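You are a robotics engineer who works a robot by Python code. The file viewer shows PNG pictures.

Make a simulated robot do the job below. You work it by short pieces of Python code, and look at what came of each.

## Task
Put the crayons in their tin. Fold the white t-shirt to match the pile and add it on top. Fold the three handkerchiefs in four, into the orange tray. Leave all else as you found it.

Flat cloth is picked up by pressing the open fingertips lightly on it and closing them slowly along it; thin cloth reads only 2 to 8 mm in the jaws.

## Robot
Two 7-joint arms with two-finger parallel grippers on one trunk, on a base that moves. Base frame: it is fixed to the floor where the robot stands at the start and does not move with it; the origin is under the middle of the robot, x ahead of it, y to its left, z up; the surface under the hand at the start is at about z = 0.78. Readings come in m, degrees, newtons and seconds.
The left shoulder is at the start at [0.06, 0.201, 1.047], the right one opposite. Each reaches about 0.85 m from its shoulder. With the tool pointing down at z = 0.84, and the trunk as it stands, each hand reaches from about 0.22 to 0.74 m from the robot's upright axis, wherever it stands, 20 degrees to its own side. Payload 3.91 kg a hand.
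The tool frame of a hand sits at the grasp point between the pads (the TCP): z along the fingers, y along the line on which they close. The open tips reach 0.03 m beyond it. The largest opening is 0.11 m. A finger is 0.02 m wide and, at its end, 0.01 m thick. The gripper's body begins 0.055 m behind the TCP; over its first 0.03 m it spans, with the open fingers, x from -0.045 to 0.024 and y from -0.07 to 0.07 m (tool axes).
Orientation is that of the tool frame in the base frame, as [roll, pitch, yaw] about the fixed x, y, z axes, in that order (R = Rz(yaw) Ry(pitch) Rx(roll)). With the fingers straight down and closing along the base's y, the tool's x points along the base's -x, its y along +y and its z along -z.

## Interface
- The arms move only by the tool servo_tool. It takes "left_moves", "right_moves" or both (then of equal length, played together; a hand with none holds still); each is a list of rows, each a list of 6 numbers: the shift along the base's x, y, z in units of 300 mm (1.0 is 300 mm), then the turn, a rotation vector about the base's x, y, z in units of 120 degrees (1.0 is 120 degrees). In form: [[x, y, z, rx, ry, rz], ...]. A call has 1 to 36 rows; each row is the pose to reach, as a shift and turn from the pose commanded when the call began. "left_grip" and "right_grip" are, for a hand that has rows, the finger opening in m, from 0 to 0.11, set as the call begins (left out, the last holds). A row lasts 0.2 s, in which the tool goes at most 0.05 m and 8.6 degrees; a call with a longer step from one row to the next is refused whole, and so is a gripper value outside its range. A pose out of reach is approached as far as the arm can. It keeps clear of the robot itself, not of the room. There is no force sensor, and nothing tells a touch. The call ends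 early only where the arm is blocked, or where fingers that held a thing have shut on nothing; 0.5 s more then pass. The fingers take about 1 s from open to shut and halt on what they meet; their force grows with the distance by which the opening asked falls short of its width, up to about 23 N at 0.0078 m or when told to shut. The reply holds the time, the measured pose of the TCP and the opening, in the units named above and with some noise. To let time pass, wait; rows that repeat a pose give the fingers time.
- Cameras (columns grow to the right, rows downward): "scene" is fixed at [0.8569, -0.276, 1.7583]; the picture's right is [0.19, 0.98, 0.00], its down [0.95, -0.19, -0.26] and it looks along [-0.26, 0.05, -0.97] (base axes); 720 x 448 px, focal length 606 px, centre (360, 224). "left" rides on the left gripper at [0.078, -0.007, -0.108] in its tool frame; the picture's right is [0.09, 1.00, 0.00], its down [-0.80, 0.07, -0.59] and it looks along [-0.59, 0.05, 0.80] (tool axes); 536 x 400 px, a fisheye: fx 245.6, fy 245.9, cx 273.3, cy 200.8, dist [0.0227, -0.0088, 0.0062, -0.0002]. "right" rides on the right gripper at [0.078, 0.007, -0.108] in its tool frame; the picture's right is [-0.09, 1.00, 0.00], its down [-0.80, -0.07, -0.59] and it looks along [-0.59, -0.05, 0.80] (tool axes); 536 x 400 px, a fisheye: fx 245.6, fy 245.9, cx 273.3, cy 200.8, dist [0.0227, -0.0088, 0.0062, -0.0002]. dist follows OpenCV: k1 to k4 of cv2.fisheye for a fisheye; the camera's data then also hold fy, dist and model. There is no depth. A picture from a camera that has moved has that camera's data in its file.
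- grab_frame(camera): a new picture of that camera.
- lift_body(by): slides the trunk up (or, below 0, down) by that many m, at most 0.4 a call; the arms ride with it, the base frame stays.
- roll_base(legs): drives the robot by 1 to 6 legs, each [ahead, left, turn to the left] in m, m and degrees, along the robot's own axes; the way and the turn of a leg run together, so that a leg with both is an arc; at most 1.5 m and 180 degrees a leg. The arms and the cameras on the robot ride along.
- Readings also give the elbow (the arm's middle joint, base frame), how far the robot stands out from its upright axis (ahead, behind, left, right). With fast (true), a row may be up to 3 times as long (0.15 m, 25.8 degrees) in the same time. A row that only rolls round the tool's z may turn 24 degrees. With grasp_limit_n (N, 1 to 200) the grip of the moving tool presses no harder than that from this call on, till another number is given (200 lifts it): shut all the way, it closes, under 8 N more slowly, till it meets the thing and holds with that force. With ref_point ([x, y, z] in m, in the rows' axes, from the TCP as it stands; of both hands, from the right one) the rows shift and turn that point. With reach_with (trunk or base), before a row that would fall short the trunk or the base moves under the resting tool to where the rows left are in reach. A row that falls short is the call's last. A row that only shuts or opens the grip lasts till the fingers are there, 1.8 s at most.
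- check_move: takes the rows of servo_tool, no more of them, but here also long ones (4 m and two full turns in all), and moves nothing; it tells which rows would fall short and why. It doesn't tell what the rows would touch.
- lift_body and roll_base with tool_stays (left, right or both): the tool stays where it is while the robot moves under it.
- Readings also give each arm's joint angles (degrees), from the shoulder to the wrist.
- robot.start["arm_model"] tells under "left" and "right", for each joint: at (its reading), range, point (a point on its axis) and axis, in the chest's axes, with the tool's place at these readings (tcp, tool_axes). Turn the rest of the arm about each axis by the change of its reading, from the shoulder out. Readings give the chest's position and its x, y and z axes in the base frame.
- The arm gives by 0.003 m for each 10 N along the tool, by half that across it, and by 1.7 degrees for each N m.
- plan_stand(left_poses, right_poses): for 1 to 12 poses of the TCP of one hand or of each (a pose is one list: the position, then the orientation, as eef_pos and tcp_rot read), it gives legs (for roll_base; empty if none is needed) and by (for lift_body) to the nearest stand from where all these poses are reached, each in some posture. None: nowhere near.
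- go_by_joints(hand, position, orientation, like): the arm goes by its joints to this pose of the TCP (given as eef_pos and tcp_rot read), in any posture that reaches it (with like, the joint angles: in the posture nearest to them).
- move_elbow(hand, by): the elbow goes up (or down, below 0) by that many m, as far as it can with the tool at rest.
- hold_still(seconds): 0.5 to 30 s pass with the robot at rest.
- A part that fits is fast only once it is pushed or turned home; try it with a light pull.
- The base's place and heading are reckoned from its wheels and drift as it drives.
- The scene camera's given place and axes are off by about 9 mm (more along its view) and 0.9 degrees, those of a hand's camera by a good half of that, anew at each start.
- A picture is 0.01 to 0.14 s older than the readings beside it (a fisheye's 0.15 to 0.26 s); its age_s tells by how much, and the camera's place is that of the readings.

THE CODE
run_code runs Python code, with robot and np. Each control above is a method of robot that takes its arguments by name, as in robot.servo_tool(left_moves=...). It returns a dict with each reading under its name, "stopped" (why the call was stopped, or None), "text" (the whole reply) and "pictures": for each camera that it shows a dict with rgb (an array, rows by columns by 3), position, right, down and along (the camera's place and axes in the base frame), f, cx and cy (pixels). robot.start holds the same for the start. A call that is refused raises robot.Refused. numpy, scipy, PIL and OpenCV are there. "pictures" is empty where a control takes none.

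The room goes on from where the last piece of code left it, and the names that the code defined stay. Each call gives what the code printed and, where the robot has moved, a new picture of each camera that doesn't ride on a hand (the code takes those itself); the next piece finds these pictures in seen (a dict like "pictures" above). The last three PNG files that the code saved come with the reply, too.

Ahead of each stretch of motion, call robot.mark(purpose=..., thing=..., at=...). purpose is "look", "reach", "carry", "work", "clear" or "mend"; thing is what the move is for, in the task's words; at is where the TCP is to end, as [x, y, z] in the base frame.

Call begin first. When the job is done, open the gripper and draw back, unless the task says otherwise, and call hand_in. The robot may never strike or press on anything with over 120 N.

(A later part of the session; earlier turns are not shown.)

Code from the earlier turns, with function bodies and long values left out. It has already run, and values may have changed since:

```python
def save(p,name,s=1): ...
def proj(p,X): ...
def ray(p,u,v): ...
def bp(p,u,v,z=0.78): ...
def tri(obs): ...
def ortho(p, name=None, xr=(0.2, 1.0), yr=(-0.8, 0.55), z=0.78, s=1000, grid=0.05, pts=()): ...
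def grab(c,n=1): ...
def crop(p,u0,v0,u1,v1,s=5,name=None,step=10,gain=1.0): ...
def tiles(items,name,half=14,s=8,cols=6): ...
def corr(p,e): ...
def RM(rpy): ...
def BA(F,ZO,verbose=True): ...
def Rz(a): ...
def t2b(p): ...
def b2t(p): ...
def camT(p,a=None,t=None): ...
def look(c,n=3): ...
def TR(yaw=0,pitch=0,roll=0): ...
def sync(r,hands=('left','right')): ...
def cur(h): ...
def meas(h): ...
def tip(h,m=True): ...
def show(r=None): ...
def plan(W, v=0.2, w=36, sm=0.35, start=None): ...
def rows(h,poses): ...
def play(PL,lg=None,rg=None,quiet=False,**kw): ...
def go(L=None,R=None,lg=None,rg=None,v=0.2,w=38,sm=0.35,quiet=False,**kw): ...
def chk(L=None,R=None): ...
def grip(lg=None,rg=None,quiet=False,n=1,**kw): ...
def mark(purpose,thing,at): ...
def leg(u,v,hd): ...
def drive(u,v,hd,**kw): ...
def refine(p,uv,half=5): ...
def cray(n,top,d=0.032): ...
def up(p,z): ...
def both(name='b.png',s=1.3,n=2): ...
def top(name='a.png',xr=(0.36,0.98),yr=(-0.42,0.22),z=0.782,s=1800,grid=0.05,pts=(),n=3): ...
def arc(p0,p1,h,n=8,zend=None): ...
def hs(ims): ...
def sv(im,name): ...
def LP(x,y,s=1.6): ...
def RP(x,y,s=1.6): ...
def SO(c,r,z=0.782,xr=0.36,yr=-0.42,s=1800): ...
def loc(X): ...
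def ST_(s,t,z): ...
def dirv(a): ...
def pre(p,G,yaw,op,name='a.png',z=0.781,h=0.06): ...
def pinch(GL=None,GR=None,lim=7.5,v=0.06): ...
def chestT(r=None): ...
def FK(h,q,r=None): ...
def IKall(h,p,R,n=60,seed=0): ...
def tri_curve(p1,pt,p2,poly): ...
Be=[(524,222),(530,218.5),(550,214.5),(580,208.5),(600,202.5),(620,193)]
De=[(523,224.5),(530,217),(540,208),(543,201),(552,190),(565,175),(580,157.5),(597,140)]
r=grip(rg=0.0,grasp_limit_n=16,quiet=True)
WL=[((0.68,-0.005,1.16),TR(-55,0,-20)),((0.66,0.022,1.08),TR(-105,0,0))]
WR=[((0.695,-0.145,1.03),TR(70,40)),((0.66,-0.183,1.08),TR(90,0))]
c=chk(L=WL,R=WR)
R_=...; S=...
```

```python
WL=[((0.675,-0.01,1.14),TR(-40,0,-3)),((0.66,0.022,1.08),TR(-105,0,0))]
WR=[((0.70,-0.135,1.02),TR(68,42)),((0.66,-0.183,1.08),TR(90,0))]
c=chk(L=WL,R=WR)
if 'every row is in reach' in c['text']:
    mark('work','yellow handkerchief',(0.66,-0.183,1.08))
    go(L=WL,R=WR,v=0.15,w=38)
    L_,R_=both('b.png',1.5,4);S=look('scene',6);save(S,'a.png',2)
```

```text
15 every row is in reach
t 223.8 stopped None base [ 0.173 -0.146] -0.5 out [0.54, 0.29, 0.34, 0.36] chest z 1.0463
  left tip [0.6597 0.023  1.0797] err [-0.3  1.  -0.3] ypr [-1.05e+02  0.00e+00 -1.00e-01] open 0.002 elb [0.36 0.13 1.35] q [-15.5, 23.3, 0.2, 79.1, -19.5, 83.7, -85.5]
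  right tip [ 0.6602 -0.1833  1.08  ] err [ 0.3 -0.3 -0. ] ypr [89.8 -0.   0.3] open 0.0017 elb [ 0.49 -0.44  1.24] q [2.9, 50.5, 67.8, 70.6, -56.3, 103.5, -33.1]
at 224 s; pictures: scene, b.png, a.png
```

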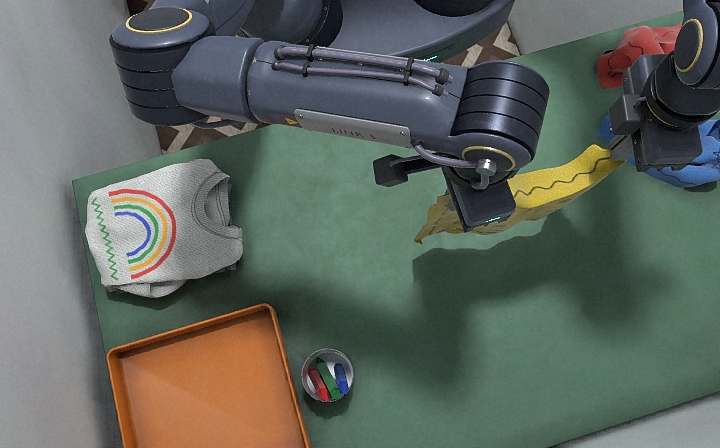

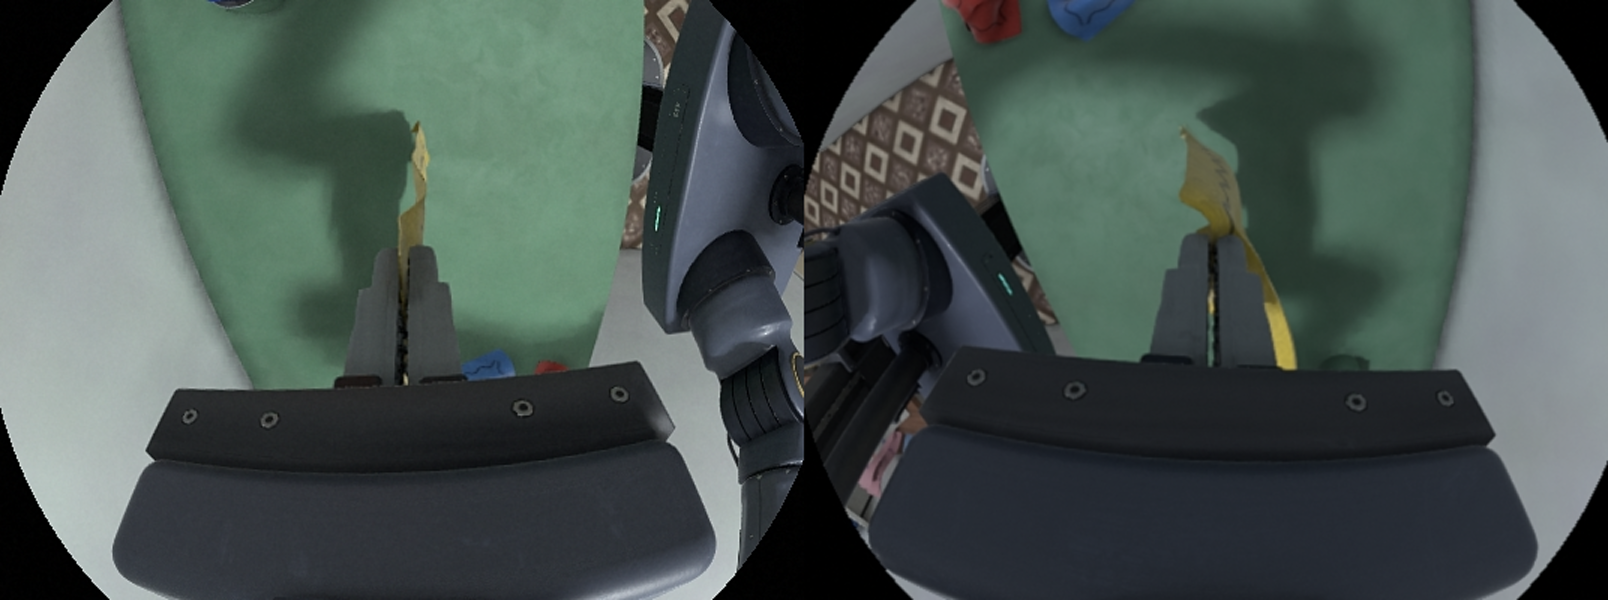

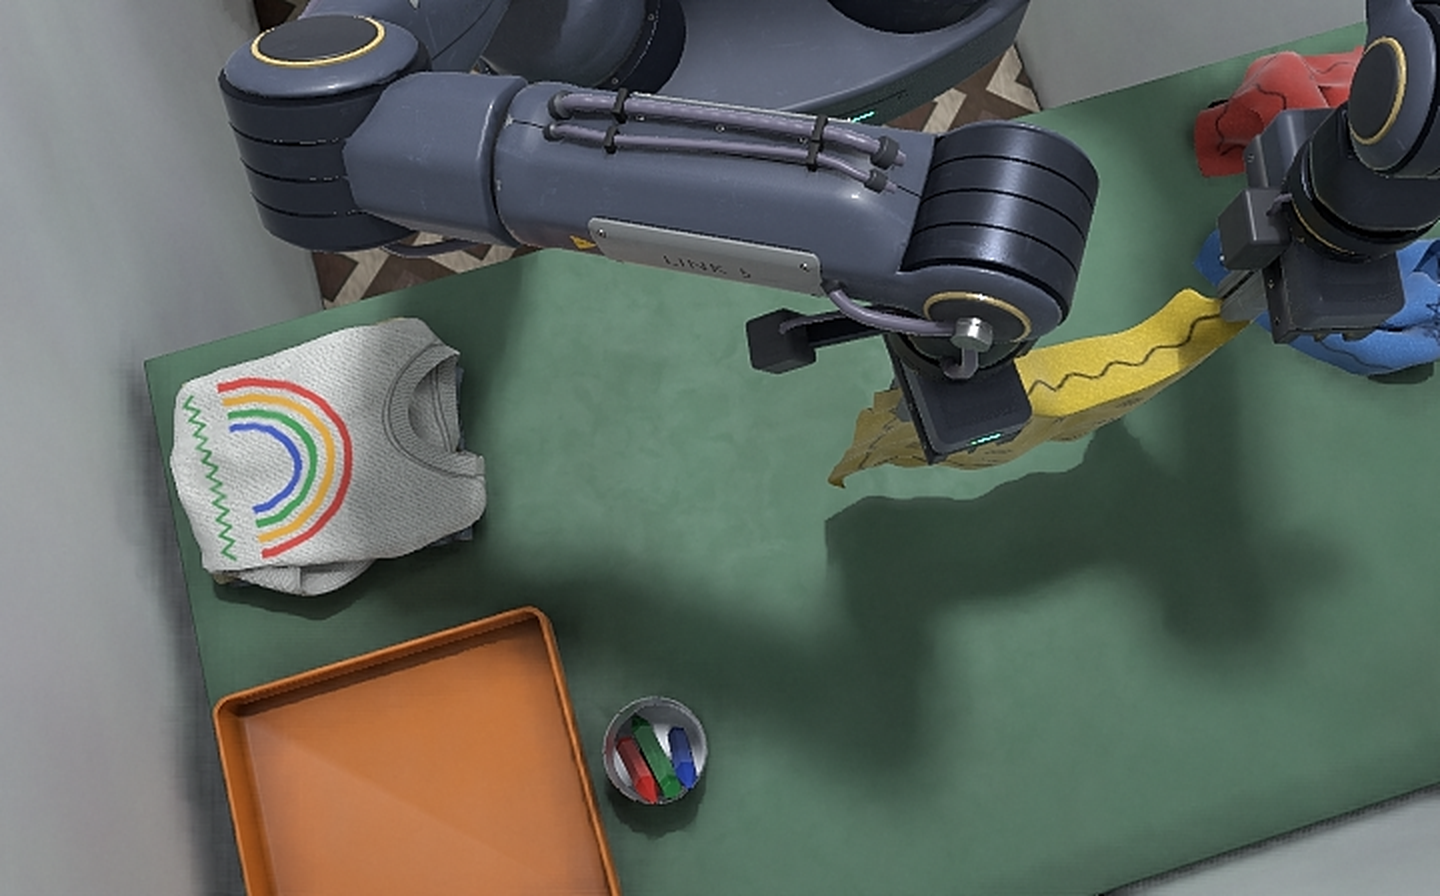

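```python
sv(hs([crop(R_,240,60,320,200,6,gain=1.3),crop(L_,230,60,340,250,5,gain=1.3)]),'a.png')
crop(S,400,125,640,260,6,'b.png',gain=1.3)
```

```text
at 224 s; pictures: a.png, b.png
```

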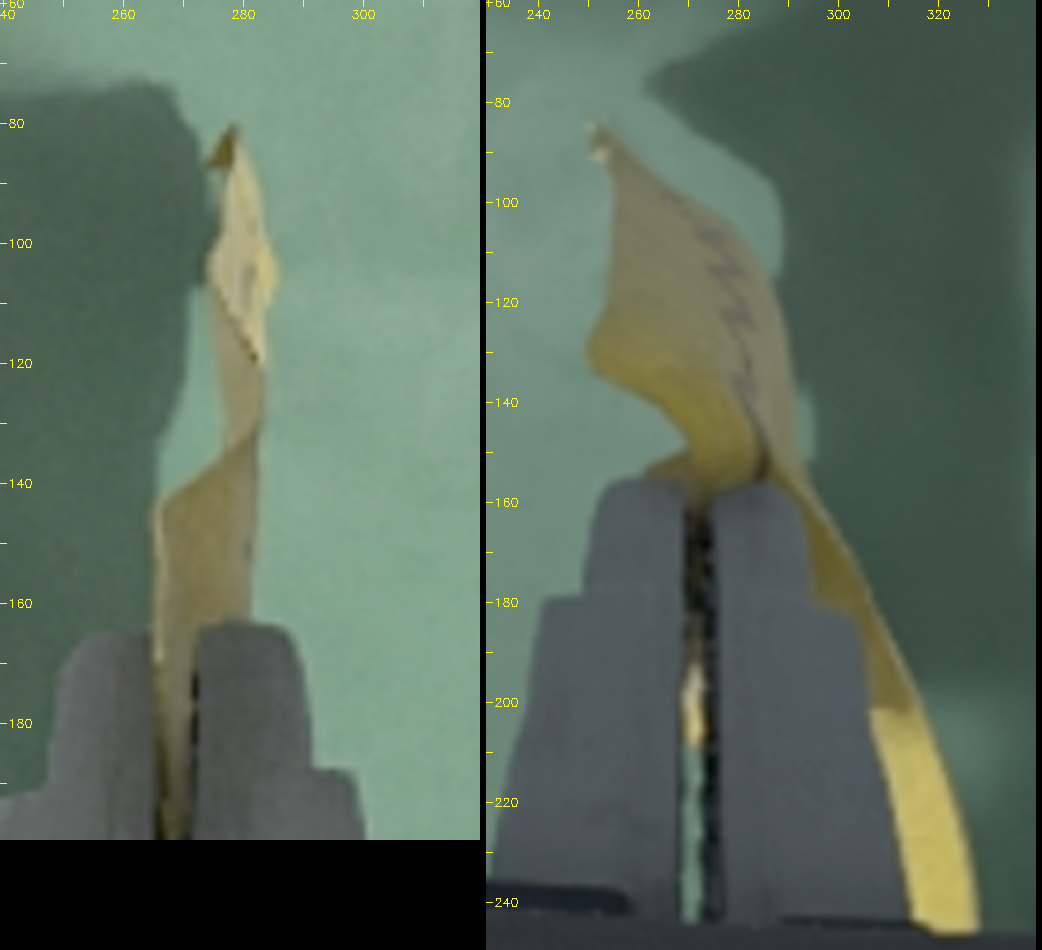

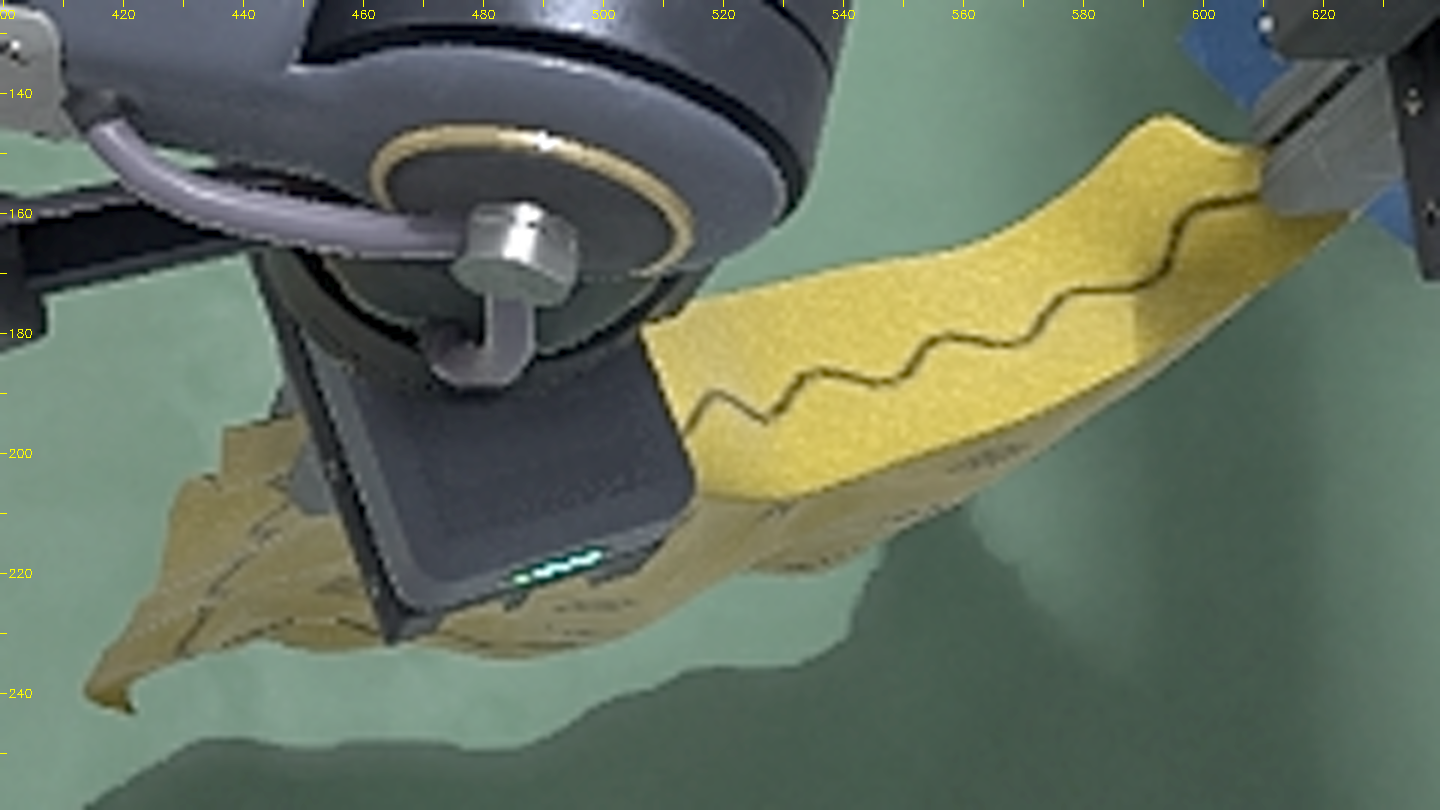

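```python
print('C',tri([(S,414,240),(R_,279,80)]))
vl,vr=0.022,-0.183
P=[(0.665,1.035),(0.71,0.995),(0.755,0.955),(0.785,0.905)]
WL=[((u,vl,z),TR(y,0,0)) for (u,z),y in zip(P,(-108,-112,-116,-120))]
WR=[((u,vr,z),TR(90,0,0)) for u,z in P]
c=chk(L=WL,R=WR)
if 'every row is in reach' in c['text']:
    mark('work','yellow handkerchief',(0.785,vr,0.905))
    go(L=WL,R=WR,v=0.14)
    L_,R_=both('b.png',1.5,4);S=top('a.png',xr=(0.55,0.92),yr=(-0.3,0.15),s=2400,grid=0.02,n=5)
```

```text
C (array([ 0.6494062 , -0.20864305,  0.84383579]), [np.float64(0.0020245434247431844), np.float64(0.002024543424743172)])
7 every row is in reach
t 226.7 stopped None base [ 0.173 -0.146] -0.5 out [0.67, 0.29, 0.31, 0.32] chest z 1.046
  left tip [0.7847 0.0222 0.9046] err [-0.1  0.1 -0.4] ypr [-120.2   -0.    -0.4] open 0.002 elb [0.5  0.09 1.25] q [-6.5, 51.9, -0.6, 62.4, -21.0, 69.4, -105.5]
  right tip [ 0.7851 -0.1832  0.9046] err [ 0.3 -0.2 -0.4] ypr [89.9 -0.   0.3] open 0.0017 elb [ 0.55 -0.4   1.14] q [1.5, 72.1, 56.3, 52.6, -69.3, 90.2, -47.3]
at 227 s; pictures: scene, b.png, a.png
```

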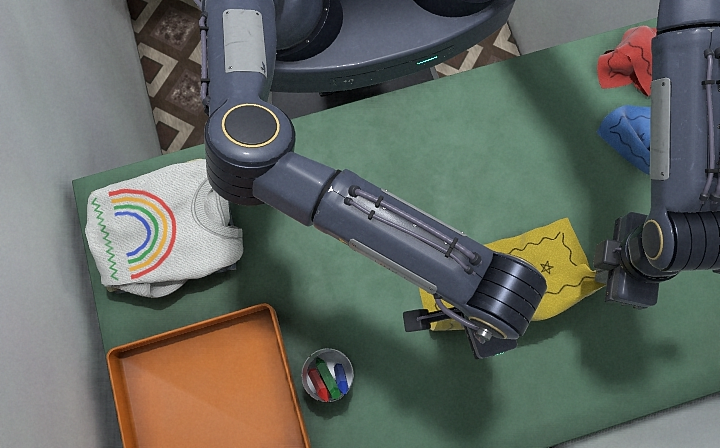

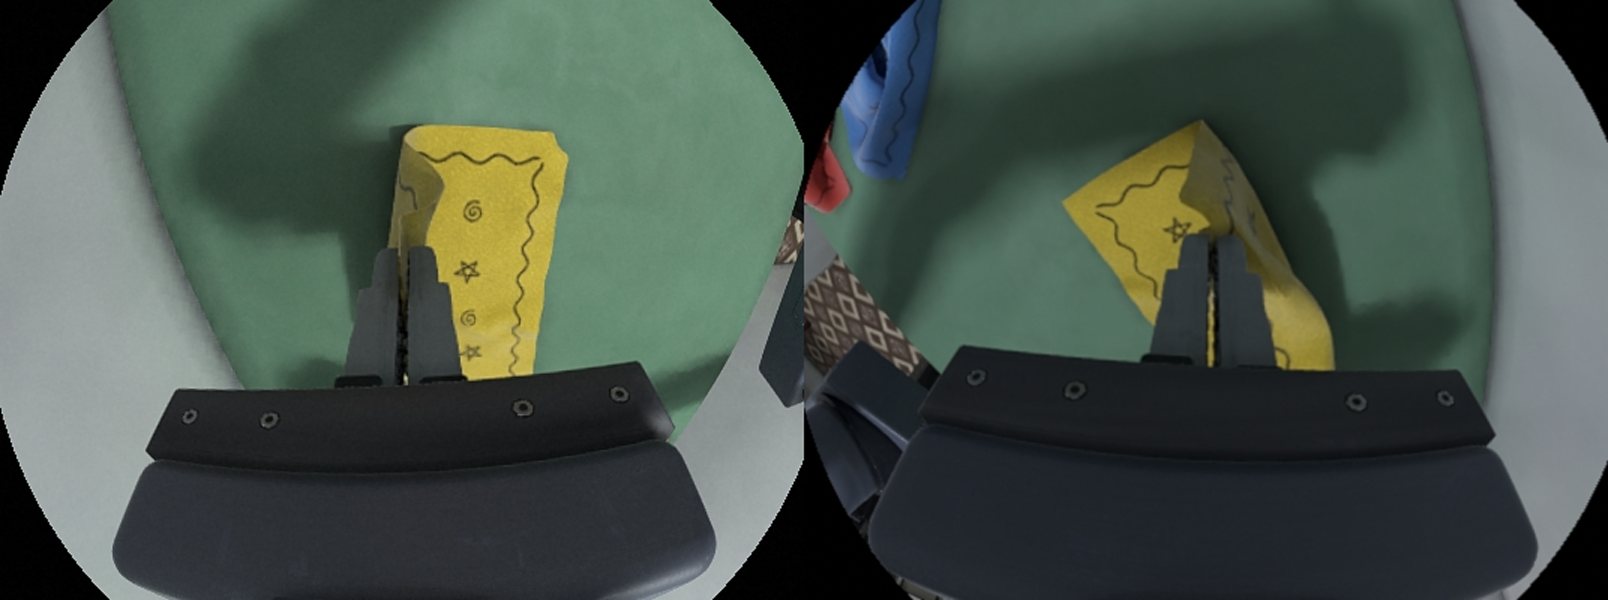

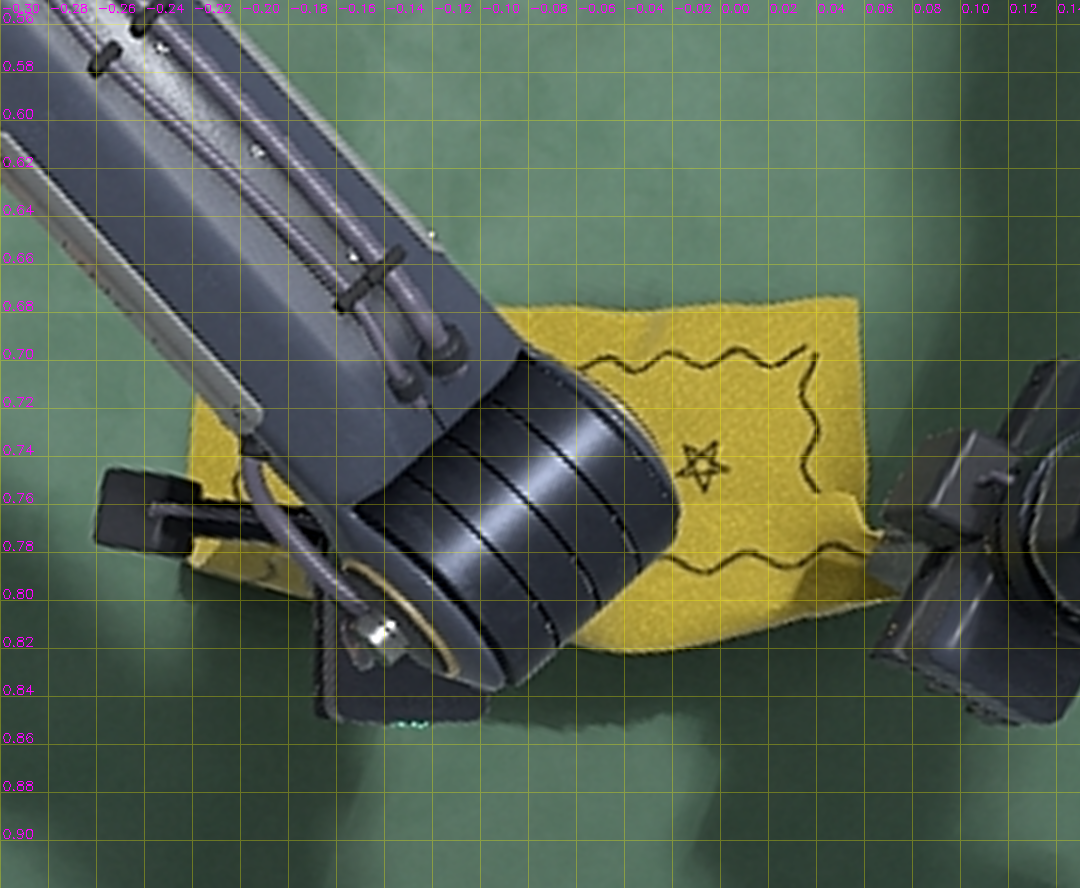

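```python
ortho(R_,'c.png',xr=(0.64,0.84),yr=(-0.26,-0.06),z=0.781,s=4000,grid=0.02)
P=[(0.803,0.885),(0.775,0.866),(0.742,0.84),(0.716,0.803)]
WL=[((u-du,v,z),TR(y,0,0)) for (u,z),y,v,du in zip(P,(-123,-128,-132,-135),(0.025,0.026,0.026,0.026),(0,0.002,0.004,0.008))]
WR=[((u,v,z),TR(90,0,ro)) for (u,z),v,ro in zip(P,(-0.195,-0.199,-0.2,-0.2),(-6,-18,-32,-45))]
c=chk(L=WL,R=WR)
if 'every row is in reach' in c['text']:
    mark('work','yellow handkerchief',(0.716,-0.2,0.803))
    go(L=WL,R=WR,v=0.1,w=30)
    L_,R_=both('b.png',1.5,4);S=top('a.png',xr=(0.55,0.92),yr=(-0.3,0.15),s=2400,grid=0.02,n=5)
```

```text
7 every row is in reach
t 229.6 stopped None base [ 0.173 -0.146] -0.5 out [0.61, 0.29, 0.33, 0.39] chest z 1.0457
  left tip [0.708  0.0259 0.8031] err [ 0.1 -0.2  0.1] ypr [-135.1   -0.    -0.3] open 0.002 elb [0.5  0.11 1.25] q [-2.9, 50.4, -0.5, 87.1, -27.7, 47.0, -112.1]
  right tip [ 0.7163 -0.2006  0.8024] err [ 0.4 -0.7 -0.5] ypr [ 90.1   0.1 -44.8] open 0.0017 elb [ 0.54 -0.46  1.14] q [13.5, 68.1, 40.4, 113.6, -136.4, 65.6, 22.9]
at 230 s; pictures: scene, c.png, b.png, a.png
```

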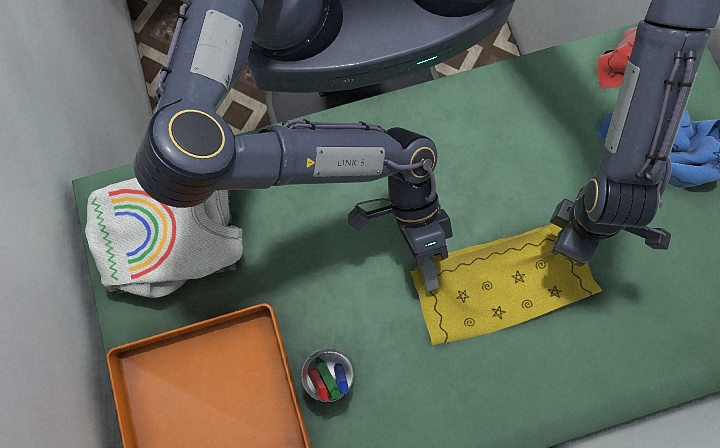

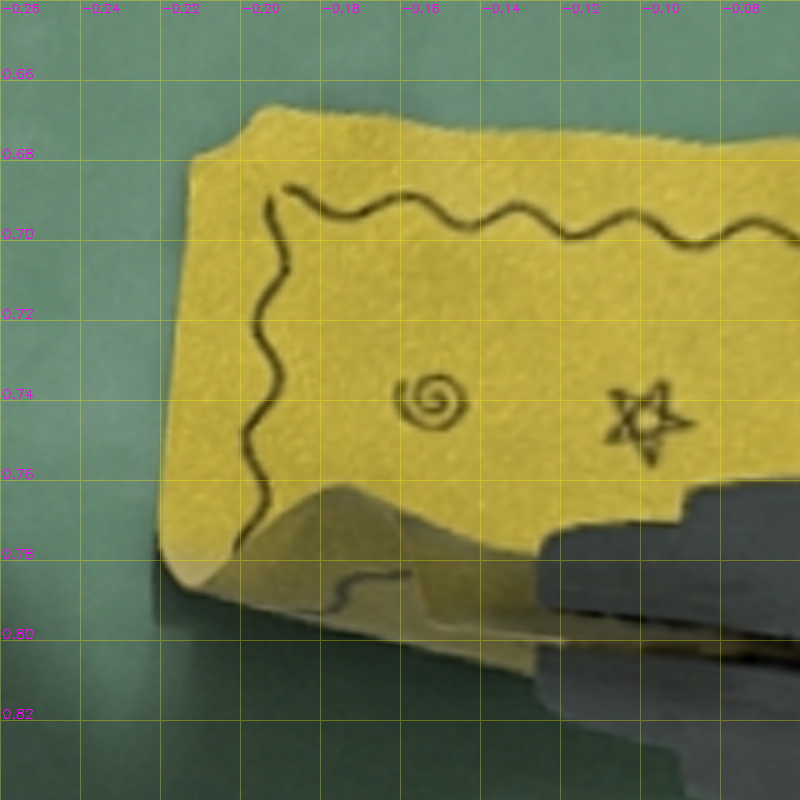

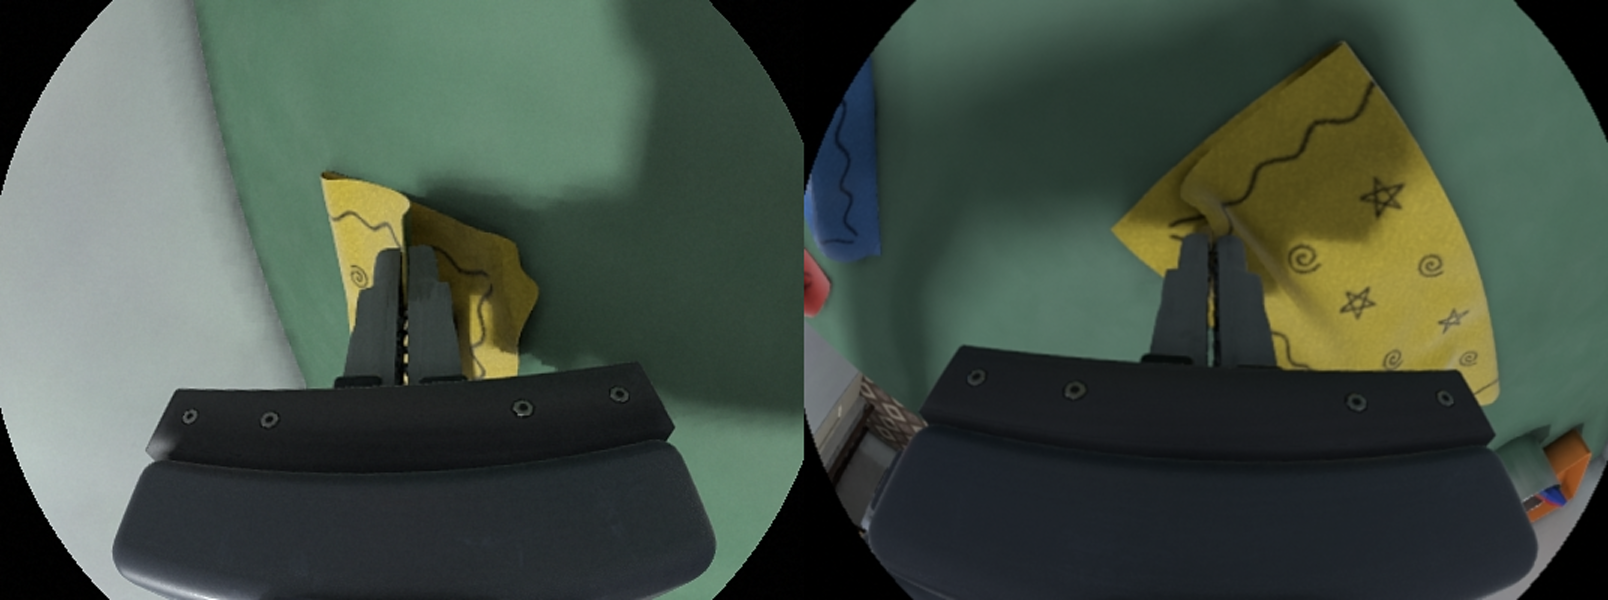

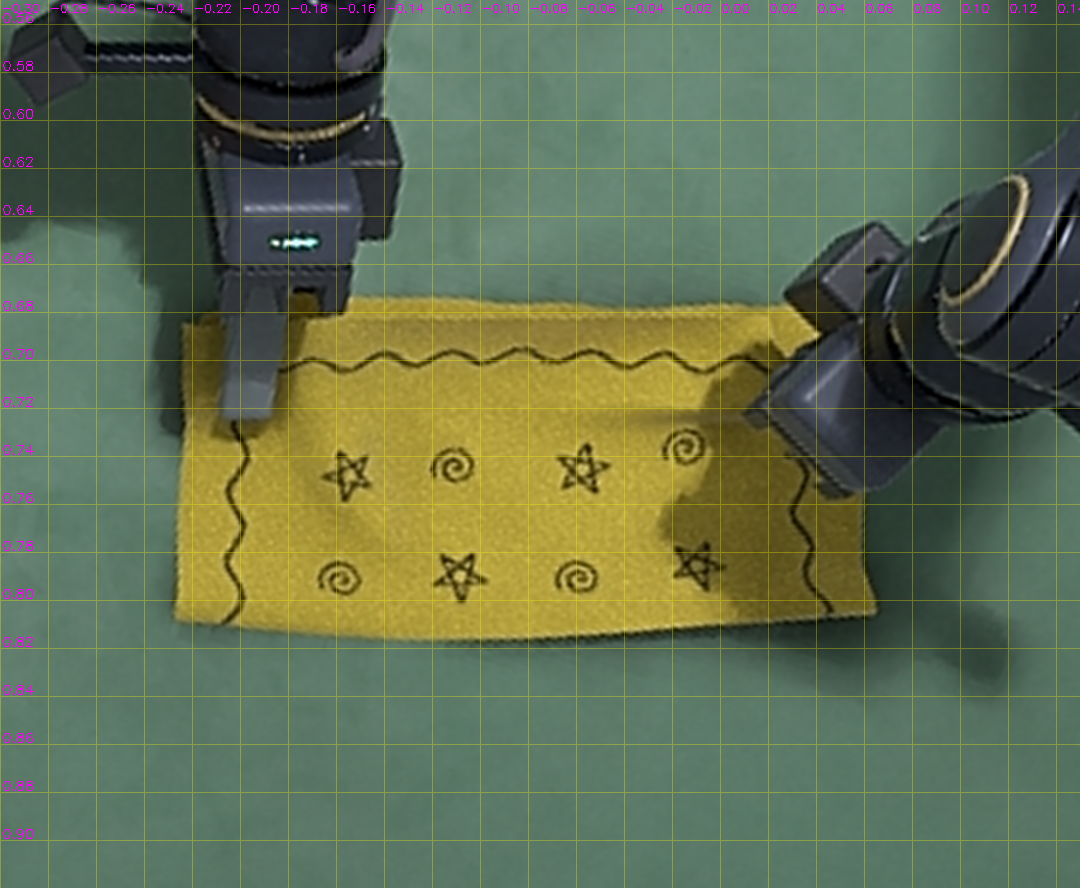

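```python
mark('work','yellow handkerchief',(0.709,-0.199,0.79))
go(L=[((0.702,0.027,0.7835),None)],R=[((0.709,-0.199,0.7905),None)],v=0.06,quiet=True)
mark('clear','yellow handkerchief',(0.68,-0.22,0.88))
grip(lg=0.03,rg=0.014,quiet=True)
go(L=[((0.702,0.027,0.81),None),((0.69,0.05,0.86),TR(-120)),((0.64,0.12,0.93),TR(-80))],
   R=[((0.700,-0.218,0.797),None),((0.68,-0.24,0.825),TR(85,0,-38)),((0.68,-0.21,0.90),TR(45,0,-10))],v=0.16)
L_,R_=both('b.png',1.5,4);S=top('a.png',xr=(0.55,0.92),yr=(-0.3,0.15),s=2400,grid=0.02,n=5)
```

```text
t 234.3 stopped None base [ 0.173 -0.146] -0.5 out [0.55, 0.29, 0.37, 0.38] chest z 1.0454
  left tip [0.6395 0.1202 0.9301] err [-0.4  0.1  0.1] ypr [-79.8  -0.3  -0.2] open 0.0299 elb [0.38 0.14 1.34] q [-5.9, 25.1, -11.9, 98.4, -18.3, 56.7, -74.1]
  right tip [ 0.6804 -0.2102  0.9002] err [ 0.4 -0.2  0.3] ypr [44.8  0.  -9.9] open 0.0139 elb [ 0.52 -0.46  1.19] q [10.3, 59.4, 56.9, 90.5, -74.0, 83.1, 21.2]
at 234 s; pictures: scene, b.png, a.png
```

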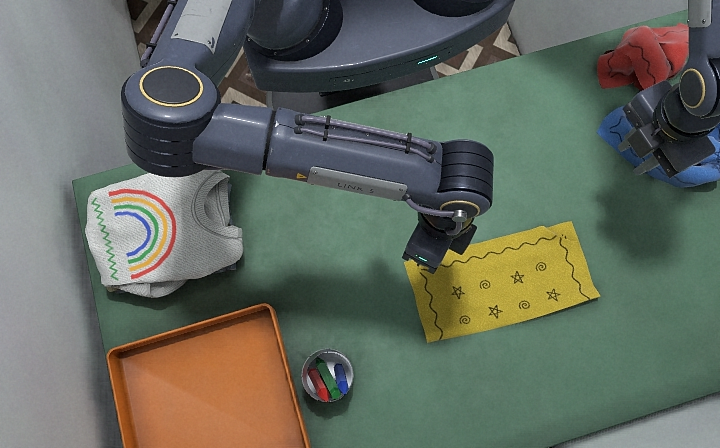

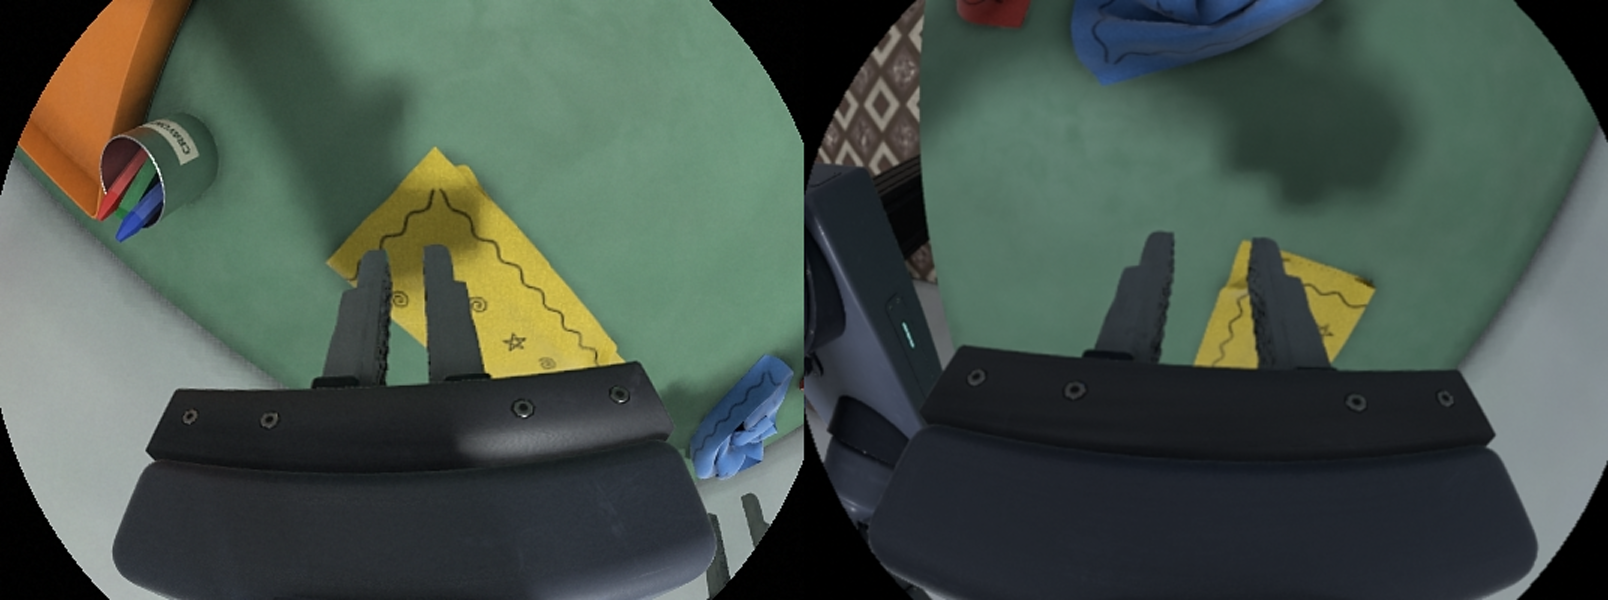

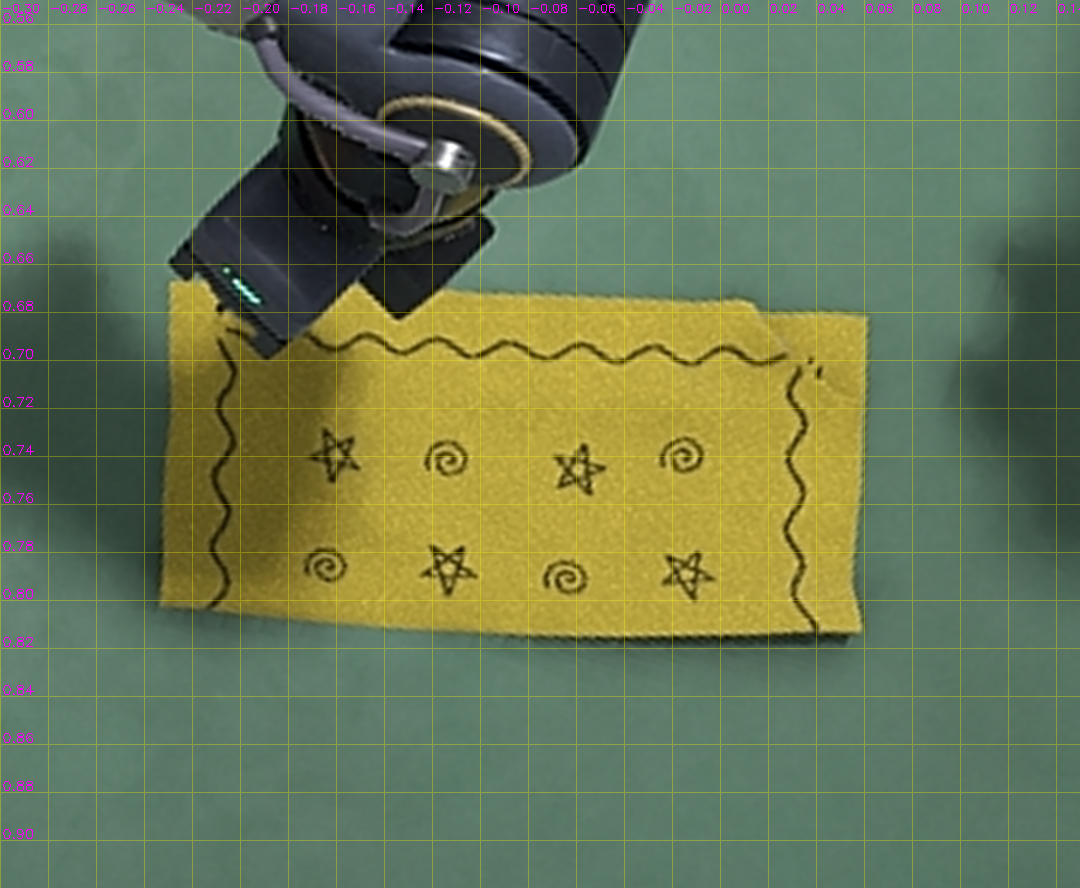

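```python
G=np.array([0.742,-0.0855,0.7795])
mark('reach','yellow handkerchief',G)
go(R=[((0.725,-0.12,0.855),TR(12)),(up(G,0.80),TR(-2.4))],rg=0.036,v=0.2,quiet=True)
pinch(GR=G)
R_=look('right',3);save(R_,'c.png',1.5)
mark('work','yellow handkerchief',up(G,0.86))
go(R=[(up(G,0.86),None)],v=0.1,grasp_limit_n=16)
L_,R_=both('b.png',1.5,4);S=top('a.png',xr=(0.55,0.92),yr=(-0.3,0.15),s=2400,grid=0.02,n=5)
```

```text
press [np.float64(-0.2), np.float64(1.8)] [array([0.6393, 0.1209, 0.9298]), array([ 0.7423, -0.0856,  0.7813])]
open 0.0299 0.002
t 242.4 stopped None base [ 0.173 -0.146] -0.5 out [0.62, 0.29, 0.37, 0.29] chest z 1.0455
  left tip [0.6395 0.121  0.9299] err [-0.3  1.  -0.1] ypr [-79.9  -0.1  -0.3] open 0.0299 elb [0.38 0.14 1.34] q [-5.7, 25.1, -11.8, 98.4, -18.2, 56.8, -74.4]
  right tip [ 0.7418 -0.0852  0.8602] err [-0.2  0.3  0.2] ypr [-2.6 -0.  -0.1] open 0.002 elb [ 0.56 -0.34  1.13] q [-7.3, 77.1, 51.3, 56.2, -67.8, 83.7, 57.1]
at 243 s; pictures: scene, c.png, b.png, a.png
```

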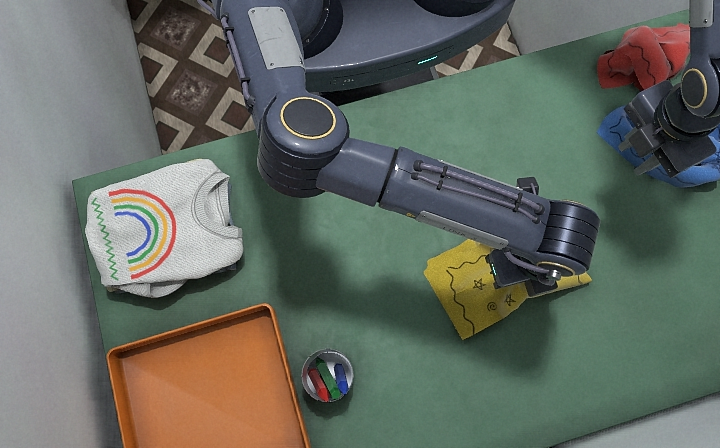

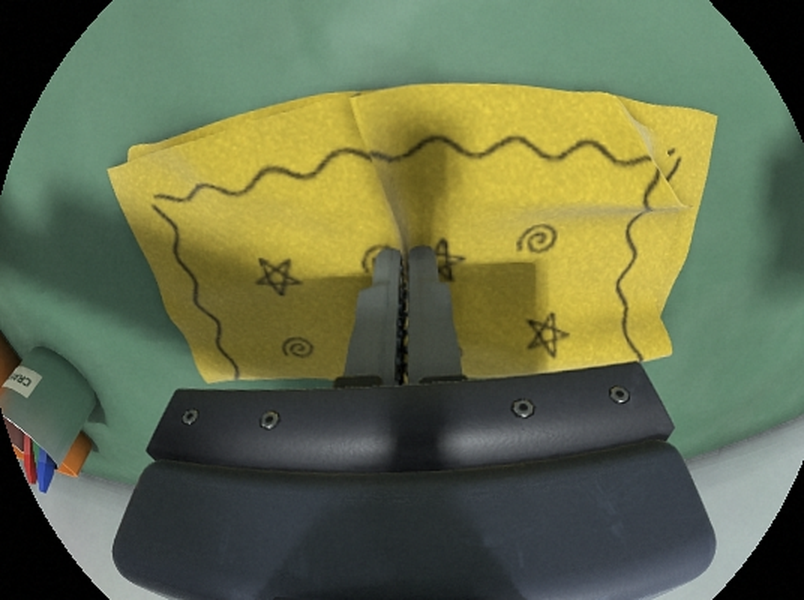

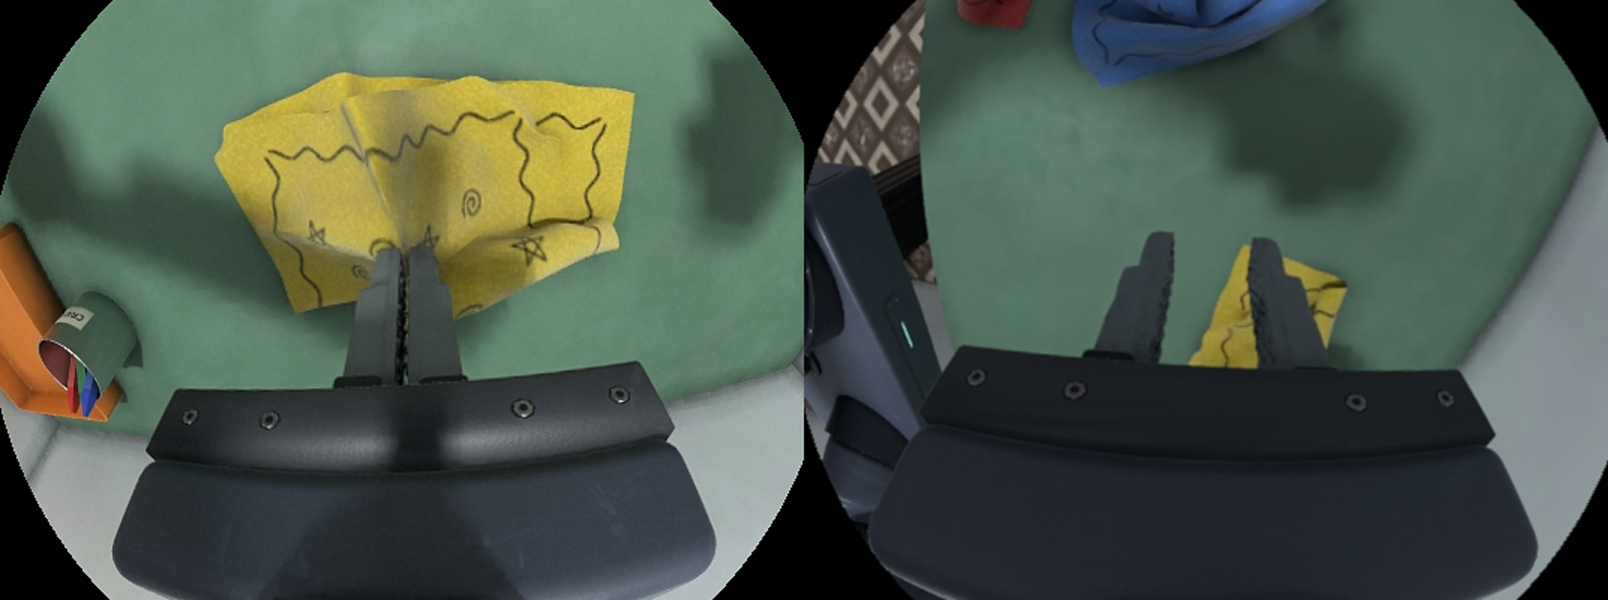

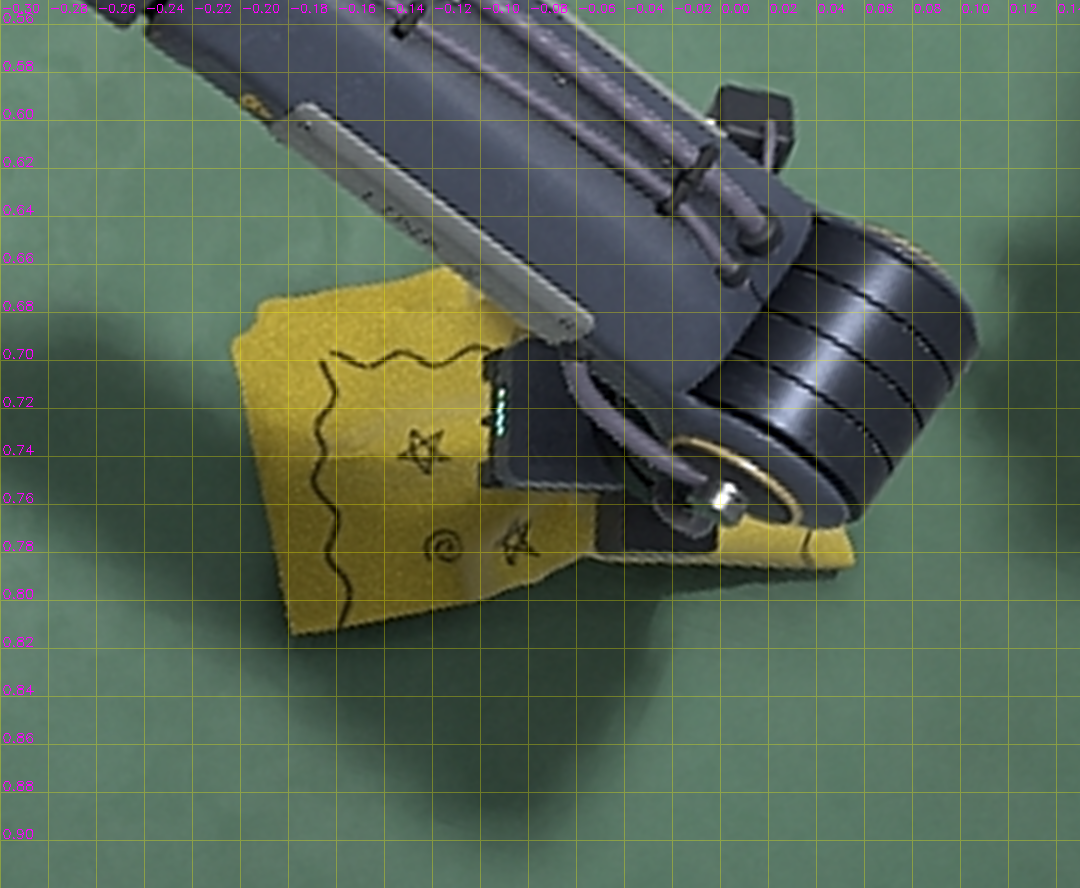

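```python
mark('mend','yellow handkerchief',up(G,0.783))
go(R=[(up(G,0.783),None)],v=0.08)
L_,R_=both('b.png',1.5,4);S=top('a.png',xr=(0.55,0.92),yr=(-0.3,0.15),s=2400,grid=0.02,n=5)
ortho(R_,'c.png',xr=(0.62,0.86),yr=(-0.26,0.1),z=0.783,s=3500,grid=0.02);
```

```text
t 244.3 stopped None base [ 0.173 -0.146] -0.5 out [0.62, 0.29, 0.37, 0.29] chest z 1.0454
  left tip [0.6395 0.121  0.9298] err [-0.3  1.  -0.2] ypr [-79.9  -0.1  -0.3] open 0.0299 elb [0.38 0.14 1.34] q [-5.7, 25.1, -11.8, 98.4, -18.2, 56.8, -74.4]
  right tip [ 0.7421 -0.0858  0.783 ] err [ 0.1 -0.2  0. ] ypr [-2.6 -0.  -0.1] open 0.002 elb [ 0.57 -0.34  1.09] q [-5.1, 83.7, 48.7, 56.8, -71.8, 76.8, 58.0]
at 244 s; pictures: scene, b.png, a.png, c.png
```

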